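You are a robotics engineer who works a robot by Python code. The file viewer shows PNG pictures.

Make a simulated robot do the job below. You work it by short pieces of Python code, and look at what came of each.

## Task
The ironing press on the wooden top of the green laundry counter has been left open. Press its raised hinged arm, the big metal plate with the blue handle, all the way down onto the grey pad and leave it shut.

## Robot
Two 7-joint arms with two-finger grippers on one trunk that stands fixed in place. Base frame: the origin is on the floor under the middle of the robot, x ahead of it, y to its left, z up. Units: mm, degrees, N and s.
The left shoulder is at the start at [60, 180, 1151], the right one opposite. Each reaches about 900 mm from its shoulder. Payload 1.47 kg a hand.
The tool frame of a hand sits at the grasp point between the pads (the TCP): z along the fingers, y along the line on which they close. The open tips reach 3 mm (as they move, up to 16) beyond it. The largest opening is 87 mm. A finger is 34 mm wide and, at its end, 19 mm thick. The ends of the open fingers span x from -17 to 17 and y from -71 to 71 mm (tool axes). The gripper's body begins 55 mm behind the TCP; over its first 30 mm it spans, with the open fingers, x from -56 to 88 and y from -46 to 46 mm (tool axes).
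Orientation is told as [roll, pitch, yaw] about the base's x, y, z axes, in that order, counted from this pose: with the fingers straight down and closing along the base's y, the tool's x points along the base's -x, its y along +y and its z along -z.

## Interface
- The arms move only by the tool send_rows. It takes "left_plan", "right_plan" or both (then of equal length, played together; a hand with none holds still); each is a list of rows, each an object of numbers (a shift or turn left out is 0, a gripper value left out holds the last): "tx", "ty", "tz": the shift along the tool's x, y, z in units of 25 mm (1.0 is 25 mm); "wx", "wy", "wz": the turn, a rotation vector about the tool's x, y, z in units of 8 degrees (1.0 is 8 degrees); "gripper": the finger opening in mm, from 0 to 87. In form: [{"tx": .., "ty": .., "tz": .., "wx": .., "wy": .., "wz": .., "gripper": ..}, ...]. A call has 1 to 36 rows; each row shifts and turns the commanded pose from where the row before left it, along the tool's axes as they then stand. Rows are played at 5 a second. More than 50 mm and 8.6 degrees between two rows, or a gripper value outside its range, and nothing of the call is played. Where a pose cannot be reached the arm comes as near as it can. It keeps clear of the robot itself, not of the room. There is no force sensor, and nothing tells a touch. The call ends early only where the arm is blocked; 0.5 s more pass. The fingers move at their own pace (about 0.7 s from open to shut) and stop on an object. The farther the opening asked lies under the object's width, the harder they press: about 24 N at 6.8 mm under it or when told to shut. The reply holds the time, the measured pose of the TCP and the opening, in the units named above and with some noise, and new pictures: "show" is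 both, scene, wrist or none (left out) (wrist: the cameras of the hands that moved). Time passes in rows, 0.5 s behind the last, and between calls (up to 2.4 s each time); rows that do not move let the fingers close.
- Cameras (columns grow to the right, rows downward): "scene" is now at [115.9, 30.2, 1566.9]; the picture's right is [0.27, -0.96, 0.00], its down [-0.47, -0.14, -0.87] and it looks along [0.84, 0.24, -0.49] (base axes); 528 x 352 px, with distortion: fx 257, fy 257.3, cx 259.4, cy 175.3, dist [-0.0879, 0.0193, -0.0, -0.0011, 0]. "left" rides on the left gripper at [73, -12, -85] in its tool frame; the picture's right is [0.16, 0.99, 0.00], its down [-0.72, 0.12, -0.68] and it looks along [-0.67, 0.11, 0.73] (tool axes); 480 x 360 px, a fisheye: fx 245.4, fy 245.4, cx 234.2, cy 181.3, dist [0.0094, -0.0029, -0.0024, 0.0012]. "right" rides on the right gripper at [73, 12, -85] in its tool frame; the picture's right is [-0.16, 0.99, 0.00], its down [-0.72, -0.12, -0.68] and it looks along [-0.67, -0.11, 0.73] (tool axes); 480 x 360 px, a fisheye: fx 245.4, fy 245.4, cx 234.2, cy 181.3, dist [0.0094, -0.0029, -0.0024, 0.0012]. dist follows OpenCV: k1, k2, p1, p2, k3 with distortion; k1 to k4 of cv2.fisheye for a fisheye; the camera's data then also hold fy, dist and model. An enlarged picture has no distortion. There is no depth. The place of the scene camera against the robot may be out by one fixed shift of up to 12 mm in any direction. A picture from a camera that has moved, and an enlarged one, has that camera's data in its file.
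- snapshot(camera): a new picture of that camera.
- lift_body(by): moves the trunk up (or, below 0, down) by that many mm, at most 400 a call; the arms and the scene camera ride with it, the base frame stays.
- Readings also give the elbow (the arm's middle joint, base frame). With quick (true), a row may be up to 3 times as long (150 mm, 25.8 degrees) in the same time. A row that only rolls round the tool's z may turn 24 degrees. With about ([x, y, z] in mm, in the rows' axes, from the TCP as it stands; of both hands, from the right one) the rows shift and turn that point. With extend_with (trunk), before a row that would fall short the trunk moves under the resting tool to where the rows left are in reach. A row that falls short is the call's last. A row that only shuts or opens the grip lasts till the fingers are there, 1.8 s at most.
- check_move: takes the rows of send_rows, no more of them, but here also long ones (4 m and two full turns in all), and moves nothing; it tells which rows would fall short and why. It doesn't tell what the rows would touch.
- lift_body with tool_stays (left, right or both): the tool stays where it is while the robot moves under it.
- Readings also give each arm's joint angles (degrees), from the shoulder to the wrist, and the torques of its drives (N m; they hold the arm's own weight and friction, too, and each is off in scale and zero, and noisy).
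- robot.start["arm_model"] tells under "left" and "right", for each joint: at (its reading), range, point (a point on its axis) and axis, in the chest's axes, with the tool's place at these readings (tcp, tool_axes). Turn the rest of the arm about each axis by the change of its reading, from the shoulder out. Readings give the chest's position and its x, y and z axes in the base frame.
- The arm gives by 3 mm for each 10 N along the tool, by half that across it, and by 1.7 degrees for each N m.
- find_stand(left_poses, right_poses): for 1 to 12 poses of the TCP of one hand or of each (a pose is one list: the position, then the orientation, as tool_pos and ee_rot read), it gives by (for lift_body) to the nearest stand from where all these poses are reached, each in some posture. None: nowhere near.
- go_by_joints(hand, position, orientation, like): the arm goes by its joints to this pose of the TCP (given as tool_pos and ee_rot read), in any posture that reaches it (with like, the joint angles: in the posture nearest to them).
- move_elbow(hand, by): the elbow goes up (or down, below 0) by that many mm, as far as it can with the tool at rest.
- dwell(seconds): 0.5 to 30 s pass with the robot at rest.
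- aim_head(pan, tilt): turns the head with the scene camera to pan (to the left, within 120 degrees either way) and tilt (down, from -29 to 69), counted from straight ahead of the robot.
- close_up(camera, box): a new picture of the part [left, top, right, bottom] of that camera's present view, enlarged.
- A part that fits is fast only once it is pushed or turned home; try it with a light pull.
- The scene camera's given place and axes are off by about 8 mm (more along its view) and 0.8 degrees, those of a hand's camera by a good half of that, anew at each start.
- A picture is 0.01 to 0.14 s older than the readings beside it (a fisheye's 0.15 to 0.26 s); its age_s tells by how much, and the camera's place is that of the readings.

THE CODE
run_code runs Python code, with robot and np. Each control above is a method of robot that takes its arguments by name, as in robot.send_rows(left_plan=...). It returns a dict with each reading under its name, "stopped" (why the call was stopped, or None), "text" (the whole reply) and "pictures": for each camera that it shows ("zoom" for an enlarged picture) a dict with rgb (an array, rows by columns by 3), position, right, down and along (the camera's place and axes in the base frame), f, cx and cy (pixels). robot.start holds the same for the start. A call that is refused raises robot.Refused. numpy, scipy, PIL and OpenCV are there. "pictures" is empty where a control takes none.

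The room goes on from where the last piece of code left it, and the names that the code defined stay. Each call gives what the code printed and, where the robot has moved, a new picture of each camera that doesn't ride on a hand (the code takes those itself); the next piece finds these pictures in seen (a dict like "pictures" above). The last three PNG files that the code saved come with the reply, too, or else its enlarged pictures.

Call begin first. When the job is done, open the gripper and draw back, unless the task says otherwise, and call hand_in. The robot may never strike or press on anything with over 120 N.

Request:
begin()

```text
The code runs in /workdir/runs/start0.
time: 0.0
left_tool_pos: [436.6, 249.3, 1450.3]
left_ee_rot: [0.0, 0.0, -0.1]
left_opening: 86.7
left_joint angles: [-13.2, 6.4, 2.5, 67.9, -20.9, 110.1, 9.2]
left_joint torques: [-3.4, -8.32, 3.75, -6.59, -0.2, 0.08, -0.03]
left_elbow: [136.7, 283.2, 1492.3]
right_tool_pos: [431.8, -172.6, 1451.0]
right_ee_rot: [0.0, 0.0, 0.0]
right_opening: 87.0
right_joint angles: [-7.8, 8.9, 21.4, 69.8, -22.1, 110.6, 23.0]
right_joint torques: [-3.08, -8.87, 1.45, -7.02, -0.02, 0.1, -0.02]
right_elbow: [146.2, -277.2, 1491.4]
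trunk travel left (down, up): [-150.0, 80.0]
chest position: [30.2, 1.0, 1150.6]
chest axes: [[1.0, 0.0002, 0.0], [-0.0002, 1.0, 0.0], [0.0, 0.0, 1.0]]
head pan, tilt: [15.9, 29.5]
at 0 s; pictures: scene
```

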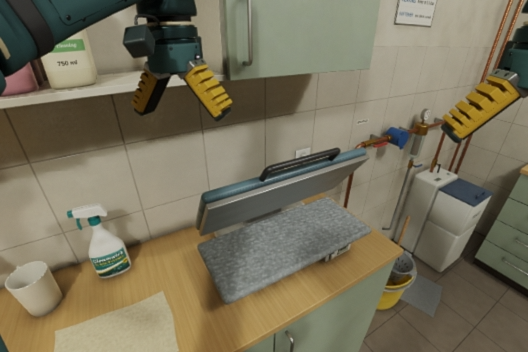

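```python
import numpy as np, cv2
from PIL import Image
print(robot.start.keys())
print(robot.start['arm_model'])
s=robot.start['pictures']['scene']
print({k:v for k,v in s.items() if k!='rgb'})
z=robot.close_up(camera='scene',box=[180,130,390,310])
Image.fromarray(z['pictures']['zoom']['rgb']).save('z.png')
print({k:v for k,v in z['pictures']['zoom'].items() if k!='rgb'})
P0={}
for c in ['left','right']:
    r=robot.snapshot(camera=c)
    p=r['pictures'][c]; P0[c]=p
    Image.fromarray(p['rgb']).save(c+'.png')
    print({k:v for k,v in p.items() if k!='rgb'})
```

```text
dict_keys(['stopped', 'text', 'time', 'left_tool_pos', 'left_ee_rot', 'left_opening', 'left_joint angles', 'left_joint torques', 'left_elbow', 'right_tool_pos', 'right_ee_rot', 'right_opening', 'right_joint angles', 'right_joint torques', 'right_elbow', 'trunk travel left (down, up)', 'chest position', 'chest axes', 'head pan, tilt', 'pictures', 'arm_model'])
{'left': {'at': [-13.18, 6.37, 2.47, 67.92, -20.87, 110.06, 9.18], 'range': [[-129.0, 129.0], [-84.0, 118.0], [-147.0, 147.0], [2.0, 147.0], [-164.0, 164.0], [-115.0, 115.0], [-172.0, 172.0]], 'point': [[30.0, 122.9, -155.6], [30.0, 179.7, 0.0], [41.8, 214.3, 102.9], [105.2, 284.2, 342.5], [195.2, 283.2, 412.3], [407.1, 249.1, 490.7], [407.1, 249.1, 420.7]], 'axis': [[0.0, 0.3429, 0.9394], [0.228, 0.9146, -0.3339], [-0.108, -0.317, -0.9423], [0.2694, 0.903, -0.3347], [-0.9274, 0.1496, -0.343], [0.1593, 0.9872, 0.0], [0.0, 0.0, 1.0]], 'slides': [False, False, False, False, False, False, False], 'tcp': [407.1, 249.1, 298.3], 'tool_axes': [[-1.0, -0.0002, 0.0], [-0.0002, 1.0, 0.0], [0.0, 0.0, -1.0]]}, 'right': {'at': [-7.8, 8.91, 21.45, 69.82, -22.1, 110.63, 23.01], 'range': [[-129.0, 129.0], [-84.0, 118.0], [-147.0, 147.0], [2.0, 147.0], [-164.0, 164.0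], [-115.0, 115.0], [-172.0, 172.0]], 'point': [[30.0, -122.9, -155.6], [30.0, -179.7, 0.0], [46.8, -214.5, 102.1], [118.2, -276.8, 341.6], [205.1, -255.3, 412.0], [401.9, -171.7, 492.5], [401.9, -171.7, 422.5]], 'axis': [[0.0, 0.3429, -0.9394], [-0.1356, 0.9307, 0.3397], [0.1535, -0.319, 0.9352], [-0.4841, 0.8008, 0.3526], [0.8615, 0.3657, 0.3523], [-0.391, 0.9204, 0.0006], [-0.0003, 0.0006, -1.0]], 'slides': [False, False, False, False, False, False, False], 'tcp': [401.9, -171.6, 300.1], 'tool_axes': [[-1.0, -0.0001, 0.0003], [-0.0001, 1.0, 0.0006], [-0.0003, 0.0006, -1.0]]}}
{'position': array([ 115.9,   30.2, 1566.9]), 'right': array([ 0.2745, -0.9616,  0.    ]), 'down': array([-0.4741, -0.1354, -0.87  ]), 'along': array([ 0.8366,  0.2388, -0.4931]), 'f': 257.0, 'cx': 259.4, 'cy': 175.3, 'fy': 257.3, 'dist': array([-0.0879,  0.0193, -0.    , -0.0011,  0.    ]), 'model': 'radial', 'age_s': 0.048}
{'position': array([ 115.9,   30.2, 1566.9]), 'right': array([ 0.2745, -0.9616,  0.    ]), 'down': array([-0.4741, -0.1354, -0.87  ]), 'along': array([ 0.8366,  0.2388, -0.4931]), 'f': 485.6, 'cx': 211.7, 'cy': 87.6, 'age_s': 0.048}
{'position': array([ 363. ,  237.5, 1535.3]), 'right': array([-1.562e-01,  9.878e-01,  1.000e-04]), 'down': array([0.723 , 0.1143, 0.6813]), 'along': array([ 0.6729,  0.1065, -0.732 ]), 'f': 245.4, 'cx': 234.2, 'cy': 181.3, 'fy': 245.4, 'dist': array([ 0.0094, -0.0029, -0.0024,  0.0012]), 'model': 'fisheye', 'age_s': 0.184}
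{'position': array([ 358.5, -159.5, 1534.5]), 'right': array([1.585e-01, 9.874e-01, 9.000e-04]), 'down': array([ 0.7239, -0.1168,  0.68  ]), 'along': array([ 0.6714, -0.1071, -0.7333]), 'f': 245.4, 'cx': 234.2, 'cy': 181.3, 'fy': 245.4, 'dist': array([ 0.0094, -0.0029, -0.0024,  0.0012]), 'model': 'fisheye', 'age_s': 0.21}
at 0 s; pictures: z.png, left.png, right.png
```

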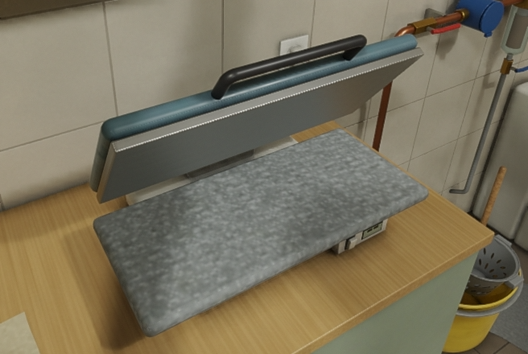

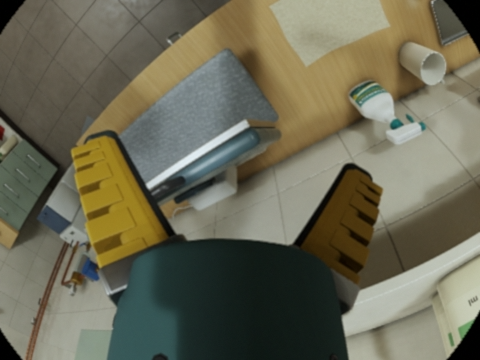

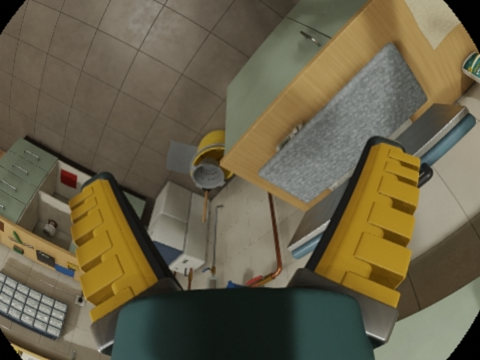

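```python
def ray(p,u,v):
    f=p['f'];fy=p.get('fy',f)
    m=p.get('model')
    if m is None:
        x,y=(u-p['cx'])/f,(v-p['cy'])/fy
    else:
        K=np.array([[f,0,p['cx']],[0,fy,p['cy']],[0,0,1.]])
        pt=np.array([[[u,v]]],float)
        if m=='fisheye': x,y=cv2.fisheye.undistortPoints(pt,K,np.array(p['dist'],float))[0,0]
        else: x,y=cv2.undistortPoints(pt,K,np.array(p['dist'],float))[0,0]
    d=x*np.array(p['right'])+y*np.array(p['down'])+np.array(p['along'])
    return np.array(p['position'],float),d/np.linalg.norm(d)
def proj(p,X):
    X=np.atleast_2d(np.array(X,float))-p['position']
    C=np.stack([X@p['right'],X@p['down'],X@p['along']],1)
    f=p['f'];fy=p.get('fy',f);m=p.get('model')
    K=np.array([[f,0,p['cx']],[0,fy,p['cy']],[0,0,1.]])
    if m is None: return (C/C[:,2:])@K.T[:,:2]
    if m=='fisheye':
        r=np.hypot(C[:,0],C[:,1]);th=np.arctan2(r,C[:,2]);k=p['dist']
        td=th*(1+k[0]*th**2+k[1]*th**4+k[2]*th**6+k[3]*th**8)
        return np.stack([f*td*C[:,0]/r+p['cx'],fy*td*C[:,1]/r+p['cy']],1)
    return cv2.projectPoints(C,np.zeros(3),np.zeros(3),K,np.array(p['dist'],float))[0][:,0]
def tri(*obs):
    A=np.zeros((3,3));b=np.zeros(3);rs=[]
    for p,u,v in obs:
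        o,d=ray(p,u,v);M=np.eye(3)-np.outer(d,d);A+=M;b+=M@o;rs.append((o,M))
    X=np.linalg.solve(A,b)
    return X.round(1),[round(float(np.linalg.norm(M@(X-o))),1) for o,M in rs]
def onz(p,u,v,z):
    o,d=ray(p,u,v);return (o+d*(z-o[2])/d[2]).round(1)
def zoom(c,box,name=None,scale=1):
    p=robot.close_up(camera=c,box=box)['pictures']['zoom']
    if name: Image.fromarray(p['rgb']).save(name)
    return p
Z0=z['pictures']['zoom']
ZL=zoom('left',[110,30,300,220],'zl.png')
ZR=zoom('right',[250,20,480,270],'zr.png')
ZS=zoom('scene',[250,135,380,215],'zs.png')
print(ZL['rgb'].shape,ZR['rgb'].shape,ZS['rgb'].shape)
```

```text
(480, 480, 3) (480, 480, 3) (354, 528, 3)
at 0 s; pictures: zl.png, zr.png, zs.png
```

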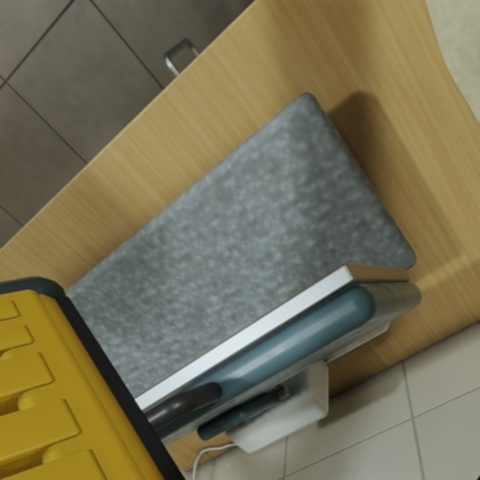

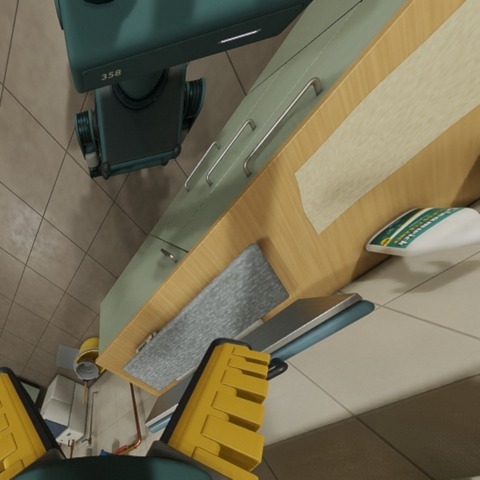

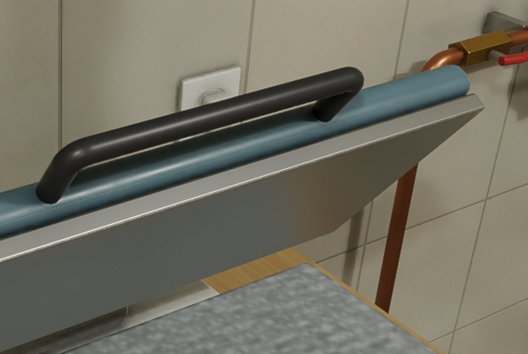

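```python
R0=P0['right'];L0=P0['left']
print('pad FL',tri((Z0,148,335),(ZL,308,93),(ZR,256,243)))
print('pad BL',tri((Z0,94,221),(ZL,416,261),(ZR,289,296)))
print('pad FR',tri((Z0,428,193),(ZR,123,369)))
print('pad BR',tri((Z0,337,129),(ZR,160,391)))
print('plate FL (lower edge)',tri((Z0,114,151),(ZL,346,266),(ZR,355,293)))
print('plate FL (upper edge)',tri((Z0,111,143),(ZL,354,280),(ZR,361,297)))
print('plate BL',tri((Z0,99,203),(ZL,408,269),(ZR,300,299)))
print('plate FR',tri((ZS,484,107),(ZR,146,421)))
print('counter corner',tri((Z0,494,234),(ZR,97,361)))
print('handle left foot',tri((ZS,48,195),(ZL,215,392),(ZR,272,362)))
print('handle left bend',tri((ZS,72,155),(ZR,284,366)))
```

```text
pad FL (array([488.7, 236.9, 938.9]), [8.4, 6.0, 4.5])
pad BL (array([655.7, 403.1, 944.2]), [5.3, 4.3, 4.4])
pad FR (array([ 853. , -160.4,  977.3]), [2.6, 2.6])
pad BR (array([1043.1,    6.8,  958.2]), [2.0, 2.0])
plate FL (lower edge) (array([ 542.6,  280.4, 1199.9]), [5.9, 3.5, 5.0])
plate FL (upper edge) (array([ 548.7,  287.2, 1207. ]), [5.8, 3.6, 5.0])
plate BL (array([ 636.6,  377. , 1009.4]), [6.7, 5.4, 3.3])
plate FR (array([ 866.3, -104.5, 1231.9]), [7.5, 7.5])
counter corner (array([ 816. , -267.4,  945.9]), [1.4, 1.4])
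handle left foot (array([ 675.9,  187.1, 1216.9]), [7.8, 6.2, 2.6])
handle left bend (array([ 636. ,  156. , 1274.6]), [4.7, 4.7])
at 0 s; pictures: none, as the robot has not moved
```

```python
r=robot.aim_head(pan=10,tilt=5); H1=r['pictures']['scene']; Image.fromarray(H1['rgb']).resize((1056,704),Image.LANCZOS).save('h1.png')
r=robot.aim_head(pan=5,tilt=33); H2=r['pictures']['scene']; Image.fromarray(H2['rgb']).resize((1056,704),Image.LANCZOS).save('h2.png')
print(r['text'])
print(H1['position'],H2['position'])
```

```text
time: 2.6
left_tool_pos: [436.7, 249.3, 1450.3]
left_ee_rot: [0.0, 0.0, -0.1]
left_opening: 86.7
left_joint angles: [-13.2, 6.4, 2.5, 67.9, -20.9, 110.1, 9.2]
left_joint torques: [-3.37, -8.37, 4.04, -6.61, -0.2, 0.06, 0.0]
left_elbow: [136.7, 283.2, 1492.3]
right_tool_pos: [431.8, -172.7, 1451.0]
right_ee_rot: [0.0, 0.0, 0.0]
right_opening: 87.0
right_joint angles: [-7.8, 8.9, 21.4, 69.8, -22.1, 110.6, 23.0]
right_joint torques: [-3.14, -8.8, 1.43, -6.99, -0.02, 0.12, -0.01]
right_elbow: [146.2, -277.2, 1491.4]
trunk travel left (down, up): [-150.0, 80.0]
chest position: [30.2, 1.0, 1150.6]
chest axes: [[1.0, 0.0, 0.0], [0.0, 1.0, 0.0], [0.0, 0.0, 1.0]]
head pan, tilt: [5.1, 33.1]
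[ 122.5   19.7 1615.9] [ 117.5    9.5 1560.3]
at 3 s; pictures: scene, h1.png, h2.png
```

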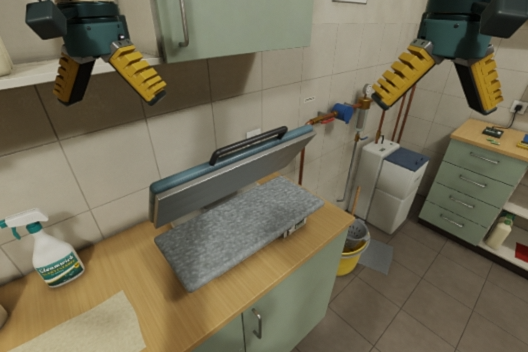

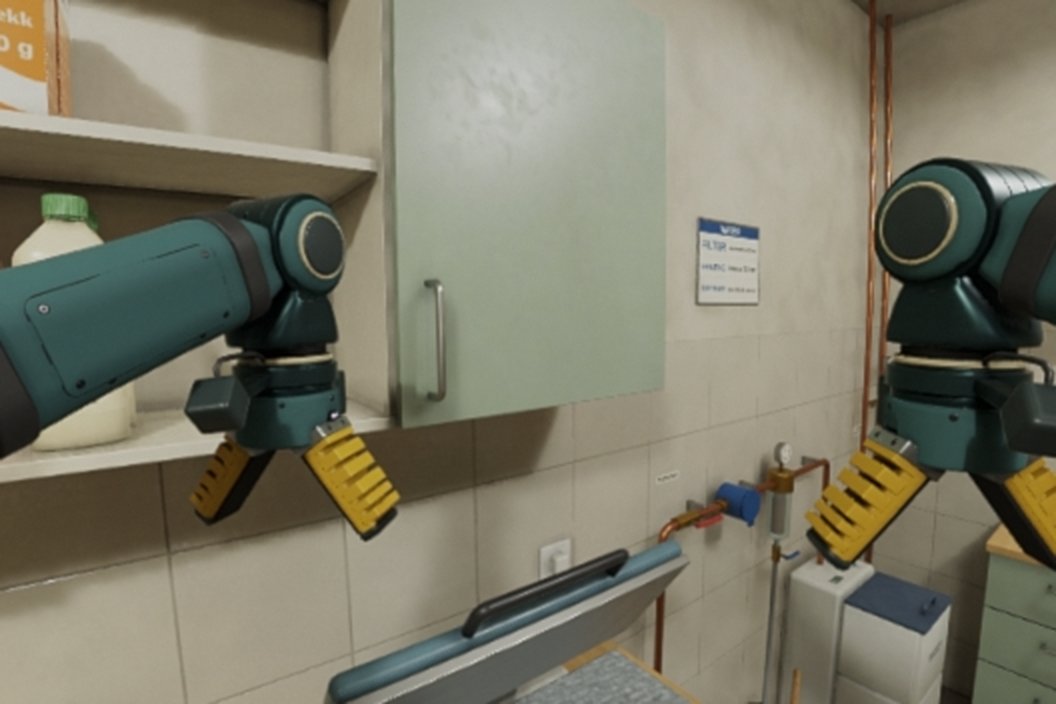

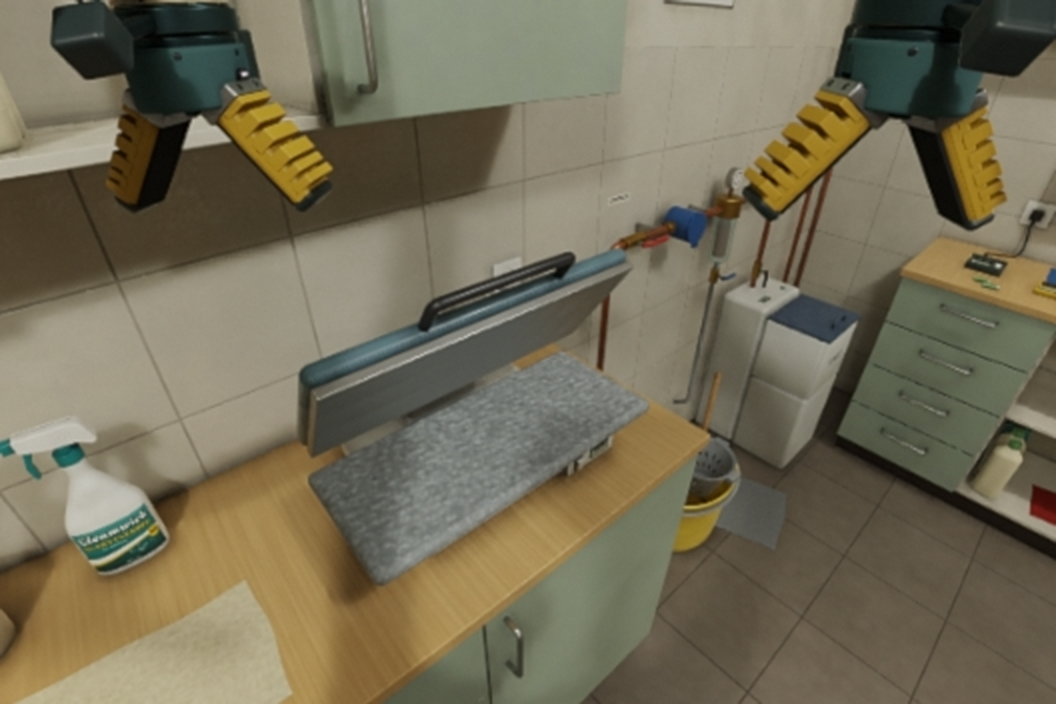

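```python
from scipy.spatial.transform import Rotation as Rot
# direction of counter edge from scene at constant z
a=onz(H2,380/2,703/2,900);b=onz(H2,708/2,437/2,900);print(a,b,np.degrees(np.arctan2(*(b-a)[[1,0]])))
a=onz(Z0,150,335,950);b=onz(Z0,428,195,950);print(a,b,np.degrees(np.arctan2(*(b-a)[[1,0]])))
a=onz(ZR,256,243,950);b=onz(ZR,123,369,950);print(a,b,np.degrees(np.arctan2(*(b-a)[[1,0]])))
ang=np.radians(-47.5)
U=np.array([np.cos(ang),np.sin(ang),0]);N=np.array([-np.sin(ang),np.cos(ang),0]);Zv=np.array([0,0,1.])
def udz(X): X=np.array(X,float);return np.array([X@U,X@N,X[2]]).round(1)
def W(u,d,z): return u*U+d*N+z*Zv
def line2(*obs):
    A=[];b=[]
    for p,u,v in obs:
        o,d=ray(p,u,v);o=np.array([o@N,o[2]]);d=np.array([d@N,d[2]]);n=np.array([-d[1],d[0]]);n/=np.linalg.norm(n);A.append(n);b.append(n@o)
    return np.linalg.lstsq(np.array(A),np.array(b),rcond=None)[0].round(1)
print('cab edge',line2((H2,335/2,127/2),(R0,440,328)))
print('shelf edge',line2((H2,100/2,165/2),(L0,420,268),(R0,470,290)), line2((H2,100/2,165/2),(L0,420,268)))
print('cab corner',udz(tri((H2,335/2,127/2),(H1,403/2,428/2))[0]))
print(udz(robot.start['left_tool_pos']),udz(robot.start['right_tool_pos']))
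R00=np.diag([-1.,1,-1])
def toR(e): return Rot.from_euler('xyz',e,degrees=True).as_matrix()@R00
def toE(R): return Rot.from_matrix(R@R00).as_euler('xyz',degrees=True)
last=r
def pose(h): return np.array(last[h+'_tool_pos'],float),toR(last[h+'_ee_rot'])
def rows_through(p,R,way,smax=40,amax=7.5,grip=None):
    rows=[]
    for p1,R1 in way:
        rv=Rot.from_matrix(R.T@R1).as_rotvec()
        n=max(1,int(np.ceil(max(np.linalg.norm(p1-p)/smax,np.degrees(np.linalg.norm(rv))/amax))))
        dp=(p1-p)/n;dR=Rot.from_rotvec(rv/n).as_matrix()
        for i in range(n):
            t=R.T@dp/25;w=np.degrees(rv/n)/8
            row=dict(tx=t[0],ty=t[1],tz=t[2],wx=w[0],wy=w[1],wz=w[2]);row={k:float(v) for k,v in row.items()}
            if grip is not None: row['gripper']=grip
            rows.append(row);R=R@dR;p=p+dp
    return rows
def rep(h):
    print('t',last['time'],'stopped',last['stopped'],h,last[h+'_tool_pos'],'udz',udz(last[h+'_tool_pos']),last[h+'_ee_rot'],'open',last[h+'_opening'])
    print('  q',last[h+'_joint angles'],'tau',last[h+'_joint torques'],'elbow',last[h+'_elbow'],'chest',last['chest position'])
def go(h,way,**k):
    global last
    p,R=pose(h);rows=rows_through(p,R,way,**k)
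    for i in range(0,len(rows),36):
        last=robot.send_rows(**{h+'_plan':rows[i:i+36]})
        if last['stopped']: print(last['text']);break
    rep(h)
def chk(h,way,**k):
    p,R=pose(h);rows=rows_through(p,R,way,**k)
    print(len(rows),robot.check_move(**{h+'_plan':rows})['text'])
def snap(c,name=None,sc=2):
    p=robot.snapshot(camera=c)['pictures'][c]
    if name:
        im=Image.fromarray(p['rgb']);im.resize((im.width*sc,im.height*sc),Image.LANCZOS).save(name)
    return p
```

```text
[359.6 194.2 900. ] [ 861.2 -284.4  900. ] -43.65582416503415
[485.  222.6 950. ] [ 884.4 -167.3  950. ] -44.31042236935431
[482.5 231.9 950. ] [ 874.5 -162.2  950. ] -45.15306048944952
cab edge [ 293.5 1528.5]
shelf edge [ 616.6 1478.2] [ 654.8 1468. ]
cab corner [ 290.1  732.1 1459.3]
[ 111.2  490.3 1450.3] [ 419.   201.7 1451. ]
at 3 s; pictures: none, as the robot has not moved
```

```python
ang=np.radians(-44.5)
U=np.array([np.cos(ang),np.sin(ang),0]);N=np.array([-np.sin(ang),np.cos(ang),0])
print('spray',udz(onz(H2,60,280,900)),'cloth',udz(onz(H2,122,291,900)))
def Rg(e,s=-1):
    e=np.radians(e);z=N*np.cos(e)-Zv*np.sin(e);x=s*U;return np.stack([x,np.cross(z,x),z],1)
def Rside(t,yaw=0):
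    t=np.radians(t);a=np.radians(yaw);F=U*np.cos(a)+N*np.sin(a)
    z=F*np.sin(t)-Zv*np.cos(t);x=-F*np.cos(t)-Zv*np.sin(t);return np.stack([x,np.cross(z,x),z],1)
print(toE(Rg(50)),toE(Rside(20)))
chk('left',[(W(20,540,1260),Rside(10))])
chk('right',[(W(470,380,1400),Rg(50))])
chk('right',[(W(470,380,1400),Rg(50)),(W(470,557,1275),Rg(50)),(W(470,470,1130),Rg(35)),(W(470,440,980),Rg(20))])
```

```text
spray [-95.4 810.9 900. ] cloth [ 44.9 655.3 900. ]
[ 40.    0.  -44.5] [-3.18055468e-15 -2.00000000e+01 -4.45000000e+01]
7 every row is in reach
8 every row is in reach
23 every row is in reach
at 3 s; pictures: scene
```

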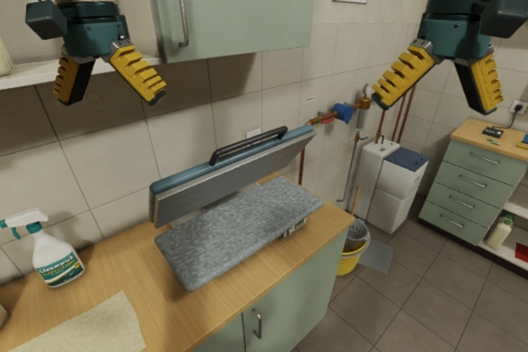

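```python
go('left',[(W(20,530,1270),Rside(10))])
go('right',[(W(470,380,1400),Rg(50))])
L1=snap('left','l.png');R1=snap('right','r.png')
```

```text
t 4.5 stopped None left [385.3, 364.9, 1267.8] udz [  19.1  530.3 1267.8] [-0.1, -10.4, -44.4] open 86.7
  q [-1.7, -10.0, -15.8, 106.9, -13.8, 72.7, -56.8] tau [-2.27, -6.0, 5.02, -8.0, -0.1, 0.04, -0.01] elbow [33.3, 315.8, 1490.4] chest [30.2, 1.0, 1150.6]
t 6.7 stopped None right [603.5, -58.0, 1399.6] udz [ 471.1  381.6 1399.6] [40.1, 0.3, -44.5] open 87.0
  q [-8.0, 18.8, 16.9, 73.6, -7.2, 59.9, 64.4] tau [-4.82, -12.83, 2.39, -8.11, 0.29, -0.48, 0.0] elbow [209.5, -265.6, 1474.9] chest [30.0, 1.0, 1150.6]
at 7 s; pictures: scene, l.png, r.png
```

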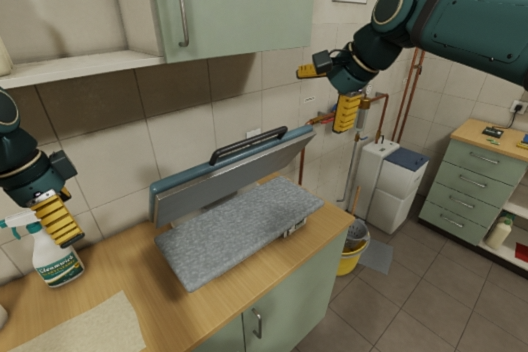

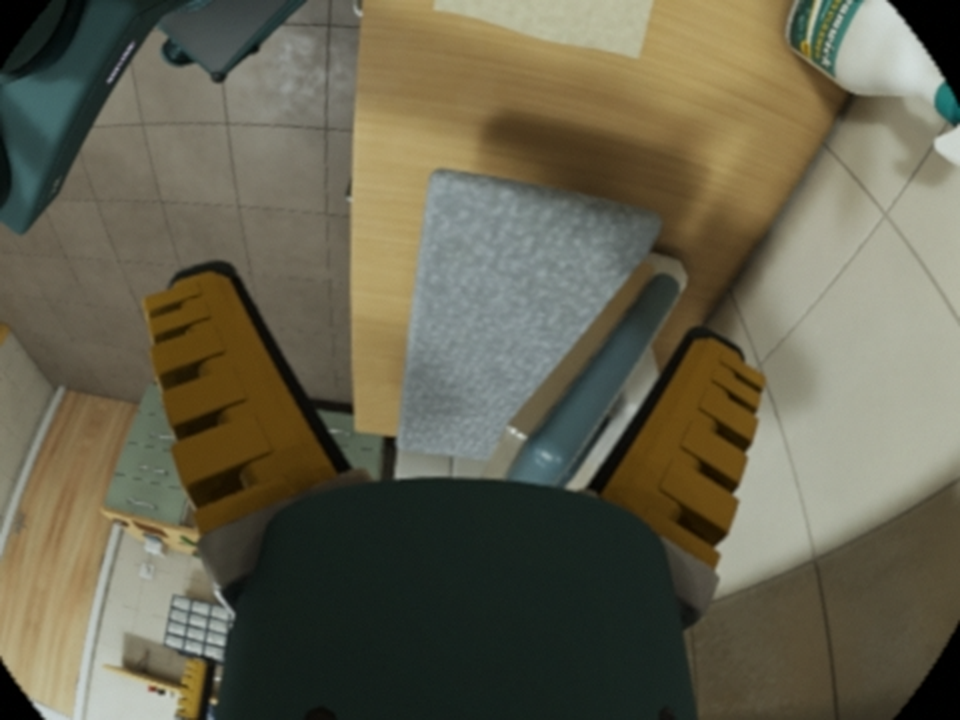

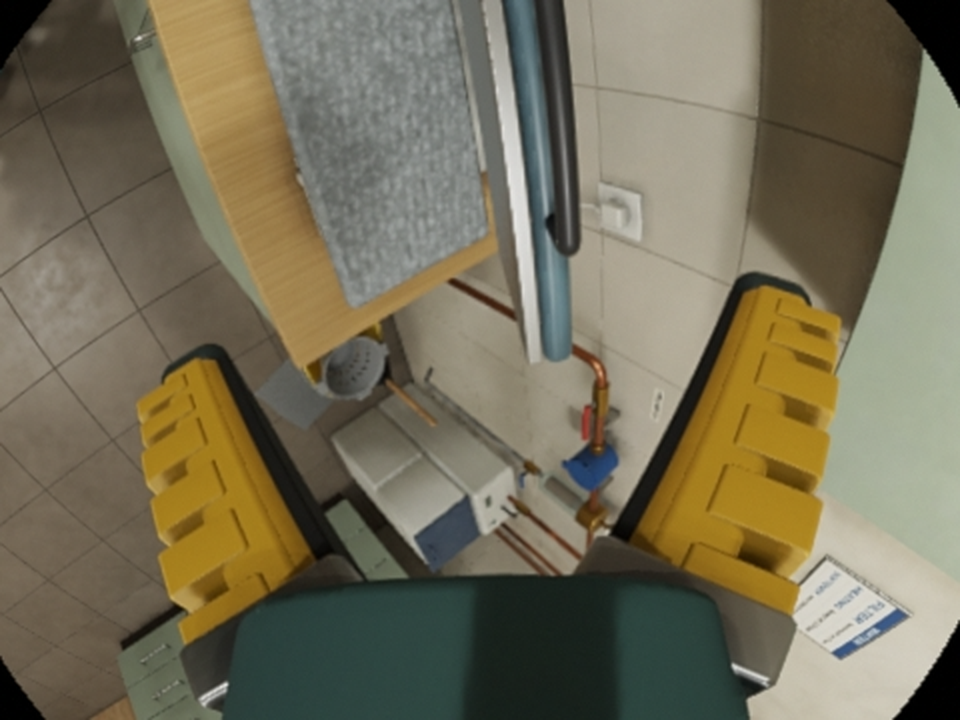

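```python
chk('left',[(W(30,560,1200),Rside(45,10))])
go('left',[(W(30,560,1200),Rside(45,10))])
go('right',[(W(330,380,1400),Rg(50))])
L2=snap('left','l.png');R2=snap('right','r.png')
```

```text
5 every row is in reach
t 8.2 stopped None left [413.9, 377.9, 1200.0] udz [  30.3  559.6 1200. ] [0.0, -44.8, -35.0] open 86.7
  q [-5.8, -10.7, -39.4, 120.9, 28.0, 45.1, -92.2] tau [-0.99, -4.06, 5.2, -6.66, 0.34, 0.15, 0.01] elbow [25.0, 328.9, 1480.6] chest [30.4, 1.2, 1150.6]
t 9.4 stopped None right [499.7, 41.7, 1401.8] udz [ 327.2  380.  1401.8] [40.0, -0.1, -44.6] open 87.0
  q [-20.7, 10.8, 18.6, 90.1, -15.2, 53.0, 84.2] tau [-2.99, -8.89, 1.83, -8.7, 0.12, -0.44, -0.03] elbow [150.9, -255.5, 1496.2] chest [30.4, 0.9, 1150.6]
at 9 s; pictures: scene, l.png, r.png
```

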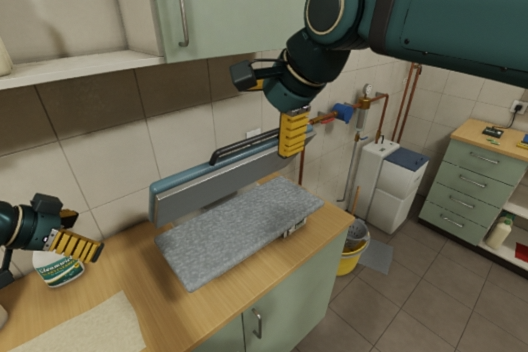

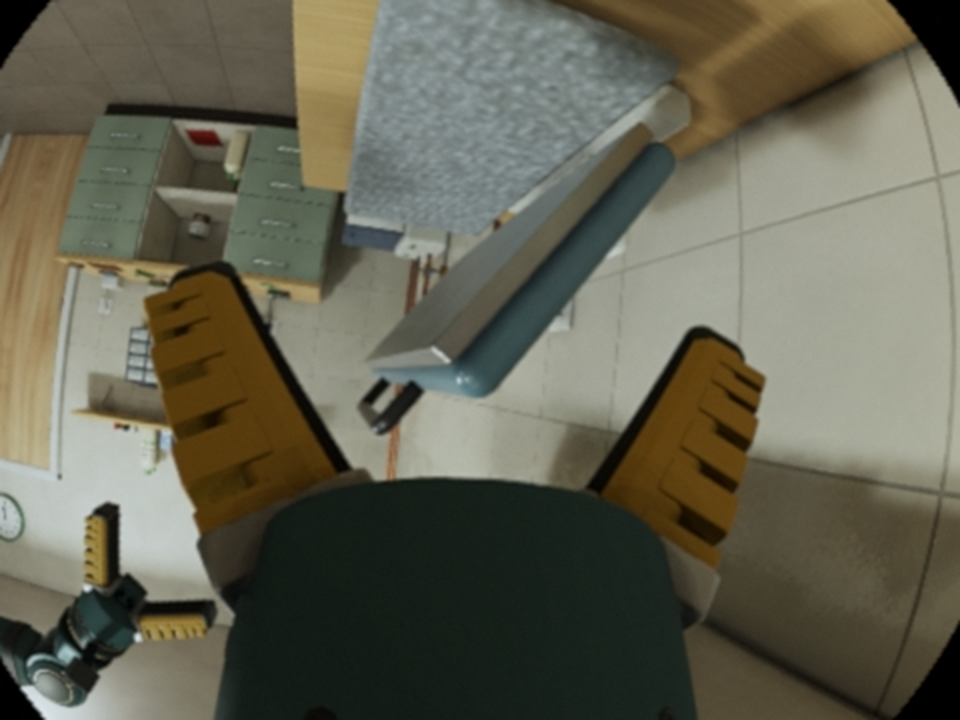

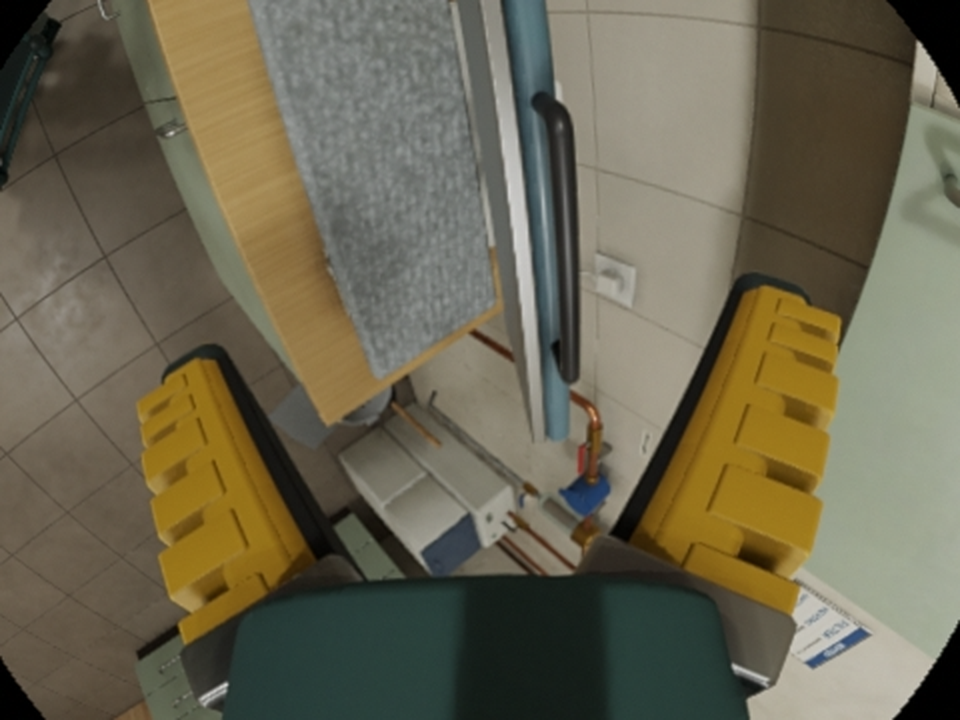

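```python
def T(*obs):
    X,e=tri(*[(p,(u-.5)/2,(v-.5)/2) for p,u,v in obs]);return udz(X),e
print('bend R',T((R1,568,243),(R2,570,374)),T((R1,568,243),(R2,570,374),(L2,366,408)),T((R1,568,243),(R2,570,374),(H2,568,259)))
print('bend L',T((R2,560,118),(L2,381,427)),T((R2,560,118),(L2,381,427),(H2,432,308)))
print('foot L',T((R2,541,101),(L2,413,388),(H2,424,326)))
print('plate FR low',T((R1,529,363),(R2,534,442)),T((R1,529,363),(R2,534,442),(L2,367,361)))
print('plate FL low',T((L1,508,427),(L2,432,348)),T((L1,508,427),(L2,432,348),(H2,318,402)))
print('plate BL low',T((L1,646,259),(L2,640,123)),T((L1,646,259),(L2,640,123),(H2,311,457)))
print('pad FR',T((R1,353,307),(R2,381,379)),T((R1,353,307),(R2,381,379),(L2,345,210),(L1,398,447)))
print('pad BR',T((R1,488,234),(R2,497,305)))
print('pad BL',T((L1,661,217),(L2,679,64),(H2,309,479)))
print('pad FL',T((L1,433,171),(H2,380,583)))
print('counter corner',T((R1,299,367),(R2,327,424)),T((R1,299,367),(R2,327,424),(H2,710,436)))
print('socket',T((R1,641,240),(R2,632,307)))
print('cab corner',T((R2,912,102),(H2,335,127)))
```

```text
bend R (array([ 585. ,  579.4, 1250.9]), [1.8, 1.8]) (array([ 582.4,  577.1, 1253.5]), [1.5, 2.3, 0.8]) (array([ 571.8,  565.4, 1266.3]), [1.4, 6.5, 5.6])
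bend L (array([ 344.4,  575.5, 1254.3]), [1.5, 1.5]) (array([ 349. ,  576.2, 1257.9]), [5.5, 4.3, 7.8])
foot L (array([ 347.3,  600. , 1221. ]), [6.6, 4.5, 9.4])
plate FR low (array([ 754.9,  584. , 1183.6]), [2.3, 2.3]) (array([ 751.7,  582.3, 1186.1]), [1.9, 2.7, 0.8])
plate FL low (array([ 185. ,  579.4, 1191. ]), [0.6, 0.6]) (array([ 195. ,  582.7, 1190.4]), [4.9, 0.6, 5.2])
plate BL low (array([ 174.8,  704.4, 1016.4]), [1.7, 1.7]) (array([ 194.1,  718.5, 1000.3]), [6.3, 2.4, 5.3])
pad FR (array([748.8, 507.4, 933.2]), [1.1, 1.1]) (array([749.5, 507.4, 931.7]), [1.7, 0.8, 0.9, 2.1])
pad BR (array([750.9, 746.2, 936.7]), [2.8, 2.8])
pad BL (array([187.5, 753.9, 928.1]), [5.4, 0.8, 4.7])
pad FL (array([188.3, 513.9, 921.6]), [5.6, 5.6])
counter corner (array([852.9, 415.4, 839. ]), [3.7, 3.7]) (array([817.5, 407.5, 889.2]), [5.1, 9.4, 10.2])
socket (array([ 792.2,  931.3, 1089.5]), [5.3, 5.3])
cab corner (array([ 304.7,  668.4, 1462.5]), [5.3, 5.3])
at 9 s; pictures: none, as the robot has not moved
```

```python
for uv in [(205,431),(285,394)]:
    print([udz(onz(ZL,*uv,zz)) for zz in (970,995,1020,1050)])
print('panel',udz(onz(H2,570/2,472/2,870)),udz(onz(H2,612/2,446/2,870)))
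hinge=np.array([792.,994.]);bar=np.array([577.,1254.]);UC=464;E0=68
def arc(th,dr=0,hinge=hinge):
    v=bar-hinge;r=np.linalg.norm(v);a=np.arctan2(v[1],-v[0])-np.radians(th)
    return W(UC,hinge[0]-(r+dr)*np.cos(a),hinge[1]+(r+dr)*np.sin(a)),Rg(E0-th)
pg,Rg0=arc(0);pre=pg-70*Rg0[:,2]
print(udz(pre),udz(arc(55)[0]))
chk('right',[(pre,Rg0),(pg,Rg0)]+[arc(t) for t in range(5,61,5)])
go('right',[(pre,Rg0)],grip=70)
R3=snap('right','r.png');L3=snap('left','l.png')
```

```text
[array([614.2, 800.7, 970. ]), array([591.1, 784. , 995. ]), array([ 568. ,  767.4, 1020. ]), array([ 540.3,  747.3, 1050. ])]
[array([453.4, 814.7, 970. ]), array([437.4, 797.4, 995. ]), array([ 421.5,  780.1, 1020. ]), array([ 402.3,  759.4, 1050. ])]
panel [574.  529.2 870. ] [683.4 524.2 870. ]
[ 464.   550.8 1318.9] [464.  455.7 967. ]
20 right hand would fall short: row 6 (row 6: the arm is stretched; short by 25.0 mm and 2.0 degrees; another posture of the arm reaches the last pose; with extend_with the robot looks for a place from which the rows are in reach)
t 11.9 stopped None right [694.7, 64.1, 1325.6] udz [ 450.6  532.6 1325.6] [23.8, -0.2, -44.4] open 70.8
  q [-25.2, 59.6, 12.3, 17.7, -21.2, 89.8, 69.3] tau [-6.63, -20.39, 0.47, -6.81, 0.19, -0.32, 0.03] elbow [356.4, -92.2, 1344.7] chest [30.4, 1.2, 1150.6]
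at 12 s; pictures: scene, r.png, l.png
```

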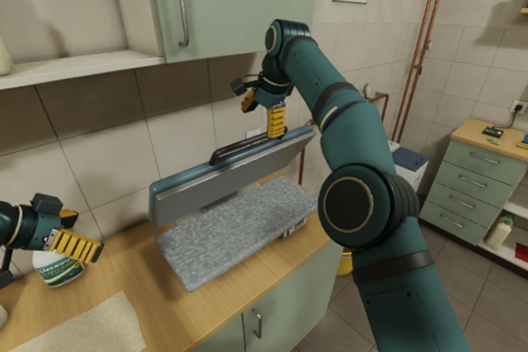

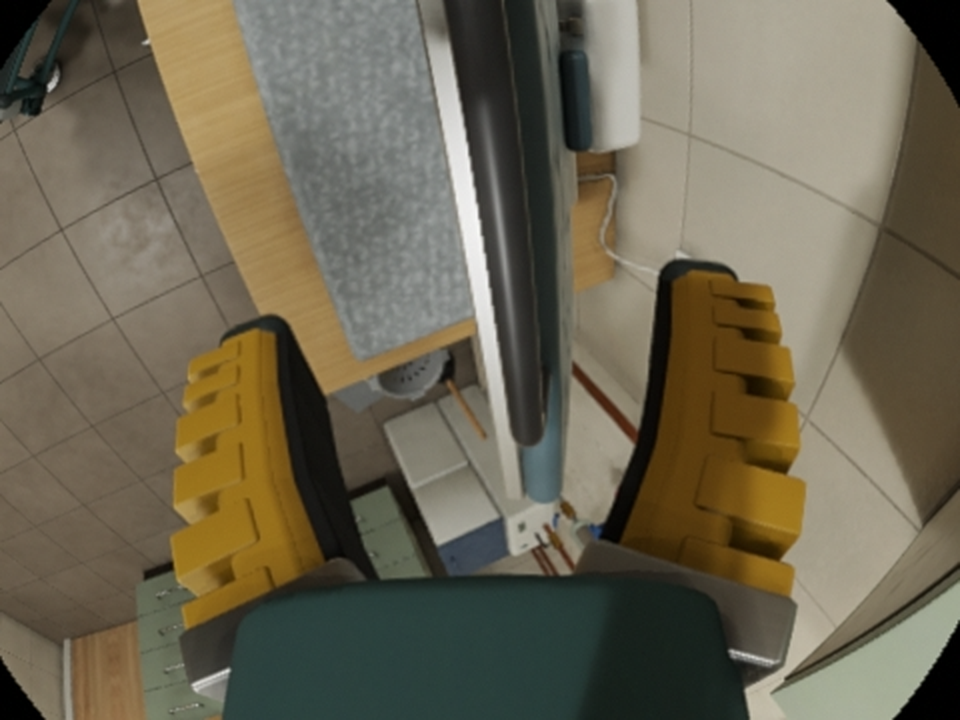

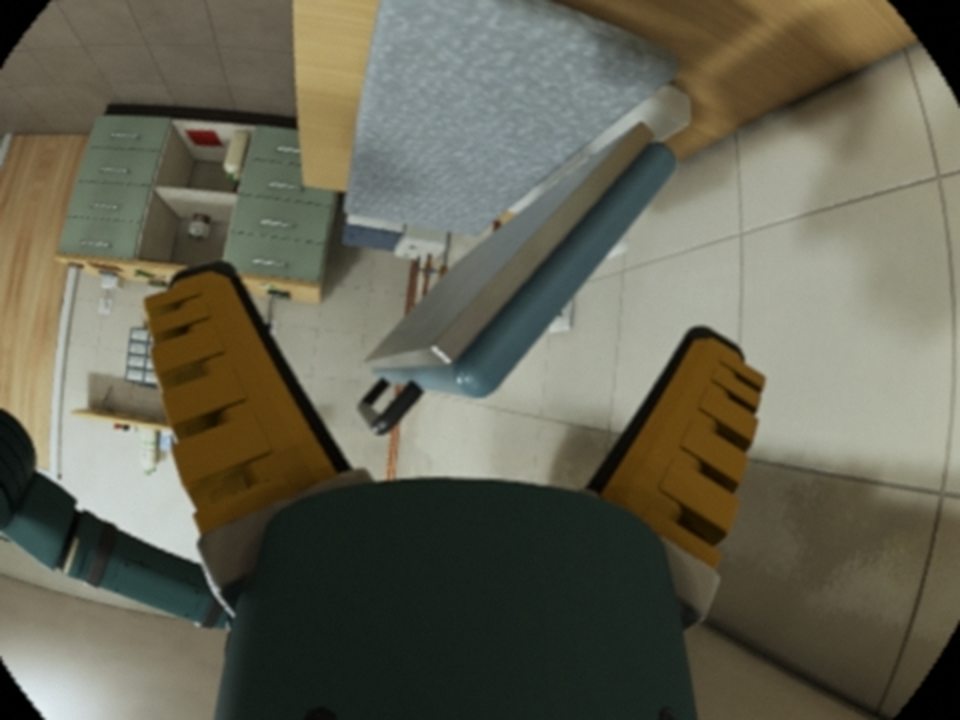

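```python
X,e=tri((R3,578/2,145/2),(ZL,205,431));print('barrel end',udz(X),e)
print('bend R',T((R1,568,243),(R2,570,374),(R3,528,432),(L2,366,408)))
print('bar line',line2((R3,495/2,180/2),(R2,567/2,250/2)),line2((R3,495/2,180/2),(R2,567/2,250/2),(L2,378/2,420/2)))
print('plate edge',T((R1,529,363),(R2,534,442),(R3,507,498),(L2,367,361)))
print('pad FR',T((R1,353,307),(R2,381,379),(R3,360,360)))
print('counter',T((R1,299,367),(R2,327,424),(R3,323,397)))
for E0 in (60,55,50):
    pg,Rg0=arc(0);pre=pg-70*Rg0[:,2]
    print(E0);chk('right',[(pre,Rg0),(pg,Rg0)]+[arc(t) for t in range(5,61,5)])
```

```text
barrel end [ 510.7  726.1 1082.2] [0.2, 0.2]
bend R (array([ 583.1,  576.4, 1254.3]), [1.4, 3.0, 3.3, 1.2])
bar line [ 574.4 1255.5] [ 576.5 1252.5]
plate edge (array([ 751.5,  580.6, 1187.5]), [2.5, 3.1, 5.2, 2.5])
pad FR (array([745.7, 505.7, 938.9]), [1.2, 2.1, 2.3])
counter (array([891.1, 422.5, 798.8]), [7.5, 5.8, 8.4])
60
15 every row is in reach
55
16 every row is in reach
50
17 every row is in reach
at 12 s; pictures: scene
```

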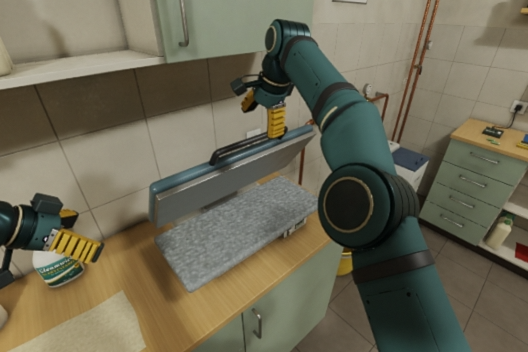

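```python
E0=56;bar=np.array([576.,1254.]);UC=460
pg,Rg0=arc(0);pre=pg-70*Rg0[:,2]
go('right',[(pre,Rg0)],grip=70,smax=25,amax=5)
go('right',[(pg-25*Rg0[:,2],Rg0)],smax=15)
R4=snap('right','r.png');L4=snap('left','l.png')
print(proj(R4,[W(u,*bar) for u in (420,460,500,584)])*2)
```

```text
t 13.0 stopped None right [703.2, 58.8, 1310.2] udz [ 460.3  534.8 1310.2] [33.6, 0.1, -44.4] open 70.8
  q [-18.6, 46.9, 15.1, 46.4, -18.2, 65.4, 71.6] tau [-6.36, -18.78, 1.78, -7.92, 0.15, -0.4, -0.04] elbow [334.5, -160.8, 1393.9] chest [30.3, 1.4, 1150.6]
t 14.1 stopped None right [724.2, 77.9, 1275.8] udz [ 461.9  563.2 1275.8] [34.1, -0.2, -44.6] open 70.8
  q [-18.1, 52.1, 17.0, 44.1, -21.1, 62.5, 72.3] tau [-6.94, -20.33, 1.97, -7.43, 0.16, -0.48, -0.01] elbow [350.8, -148.7, 1373.3] chest [28.7, -0.5, 1151.0]
[[436.88237408 146.86455718]
 [465.32422653 289.82471602]
 [485.34210393 392.45237499]
 [509.49017831 518.57077183]]
at 14 s; pictures: scene, r.png, l.png
```

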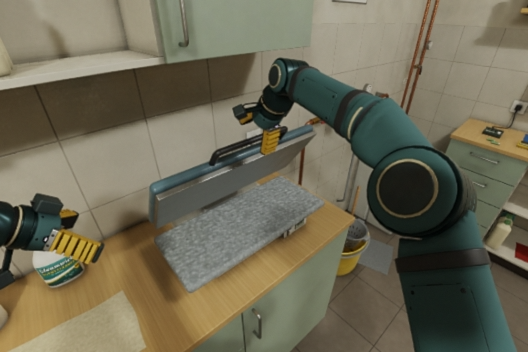

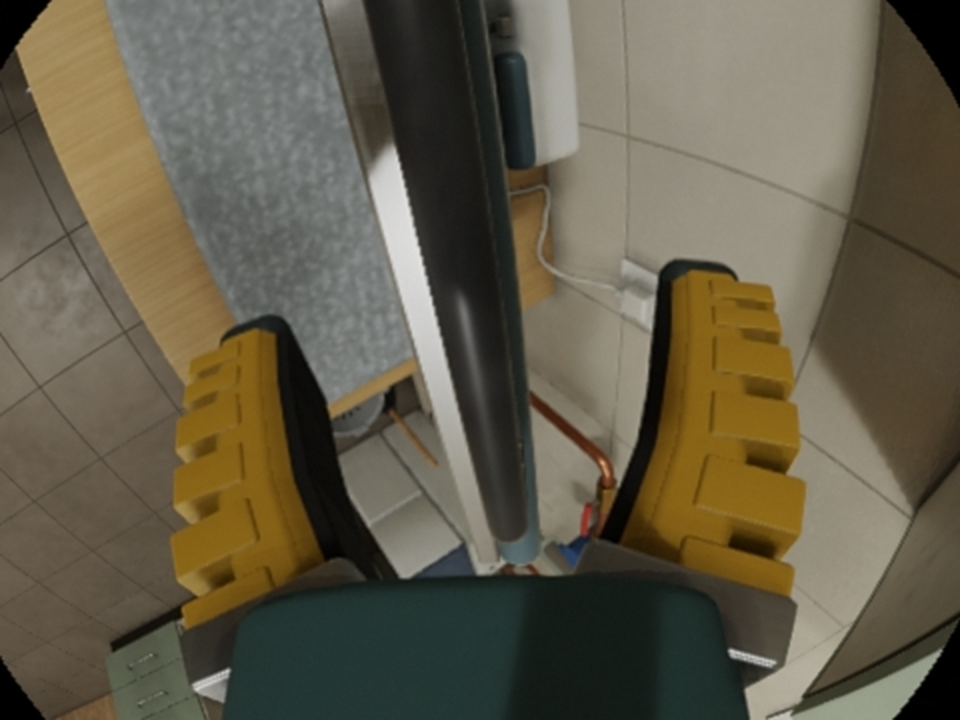

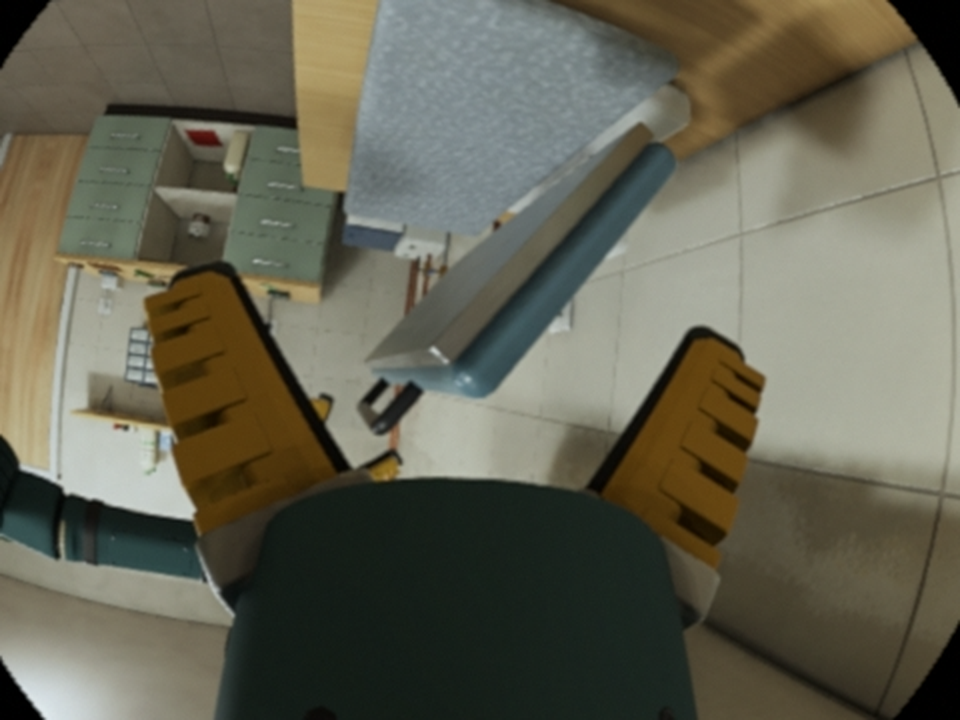

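```python
go('right',[(pg+3*Rg0[:,2],Rg0)],smax=12)
last=robot.send_rows(right_plan=[{'gripper':35},{},{},{'gripper':0},{},{},{}]);rep('right')
R5=snap('right','r.png');L5=snap('left','l.png')
```

```text
t 15.0 stopped None right [733.2, 90.2, 1250.8] udz [ 459.7  578.2 1250.8] [34.4, 0.1, -44.5] open 70.8
  q [-18.2, 54.7, 16.7, 43.6, -21.0, 60.2, 72.4] tau [-7.38, -20.76, 1.97, -7.79, 0.17, -0.37, -0.04] elbow [356.3, -140.8, 1357.6] chest [28.8, -0.3, 1151.0]
t 17.8 stopped None right [731.9, 90.2, 1249.9] udz [ 458.8  577.3 1249.9] [34.4, 0.2, -44.5] open 13.1
  q [-18.1, 54.7, 16.7, 43.8, -21.0, 60.0, 72.4] tau [-7.74, -23.64, 2.3, -9.14, 0.12, -0.83, -0.01] elbow [356.3, -140.8, 1357.6] chest [28.9, -0.3, 1151.0]
at 18 s; pictures: scene, r.png, l.png
```

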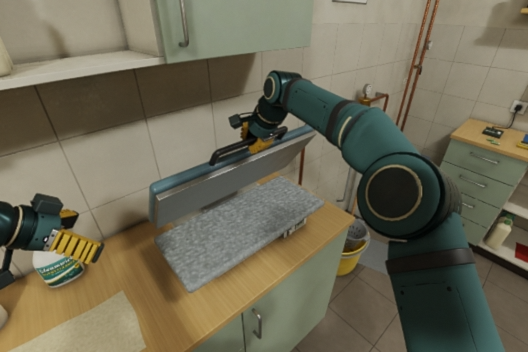

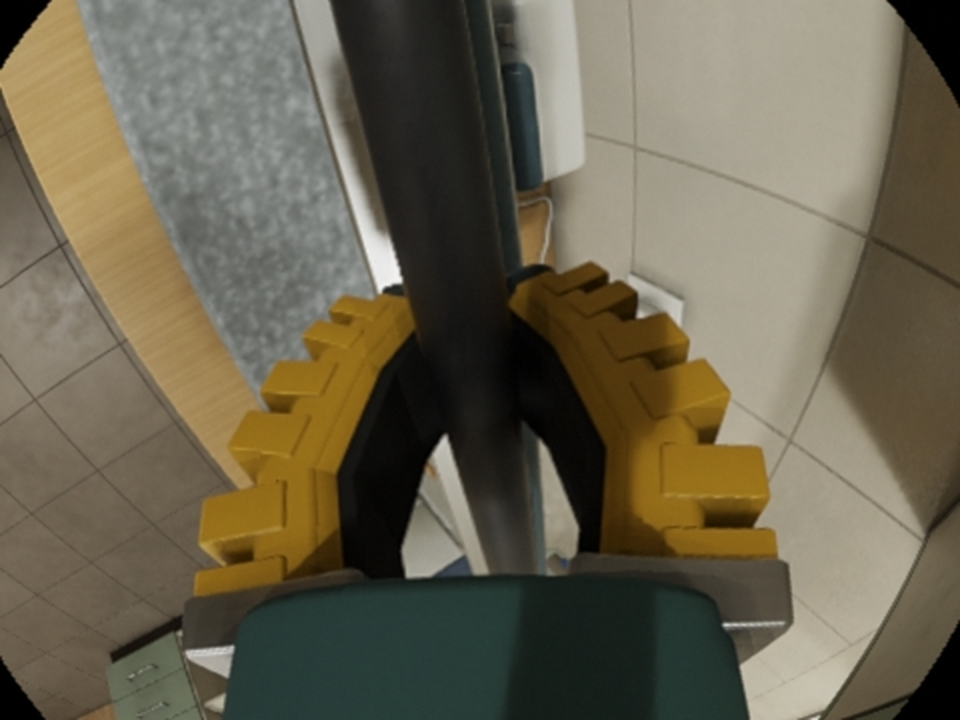

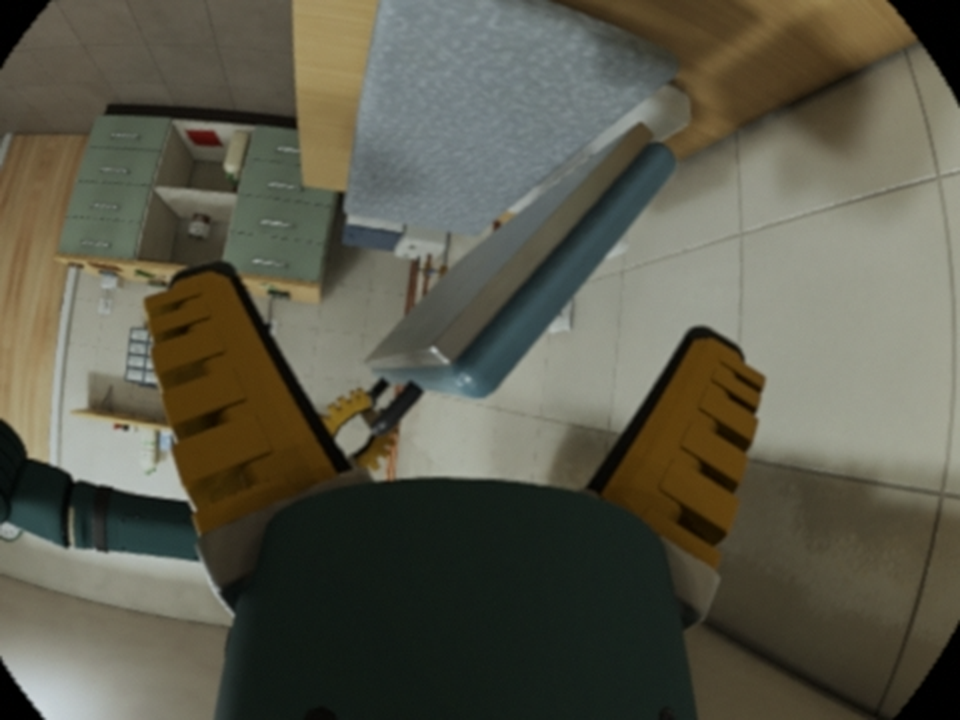

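```python
cmd=[np.array([733.2,90.2,1250.8]),toR([34.3,0.1,-44.5])]
def goc(way,**k):
    global last,cmd
    rows=rows_through(cmd[0],cmd[1],way,**k)
    assert len(rows)<=36
    last=robot.send_rows(right_plan=rows)
    cmd=[way[-1][0].copy(),way[-1][1].copy()]
    if last['stopped']: print(last['text'])
    rep('right')
    p,R=pose('right');print('  err tool',(cmd[1].T@(p-cmd[0])).round(1),'rot',np.degrees(Rot.from_matrix(cmd[1].T@R).as_rotvec()).round(1))
bar=np.array([578.,1251.])
def arc(th,dr=0):
    v=bar-hinge;r=np.linalg.norm(v);a=np.arctan2(v[1],-v[0])-np.radians(th)
    return W(UC,hinge[0]-(r+dr)*np.cos(a),hinge[1]+(r+dr)*np.sin(a)),Rg(55.7-th*0.87)
goc([arc(t) for t in np.arange(1.5,12.1,1.5)])
R6=snap('right','r.png');L6=snap('left','l.png')
```

```text
t 19.9 stopped None right [698.4, 56.7, 1201.6] udz [ 458.4  530.  1201.6] [44.8, -0.2, -44.8] open 12.8
  q [-8.3, 41.4, 18.8, 78.2, -19.2, 29.7, 72.0] tau [-5.29, -20.41, 3.02, -8.07, 0.14, -0.3, -0.04] elbow [319.4, -218.4, 1404.6] chest [30.3, 0.3, 1152.0]
  err tool [ 1.6  1.  -0. ] rot [-0.1 -0.4  0.1]
at 20 s; pictures: scene, r.png, l.png
```

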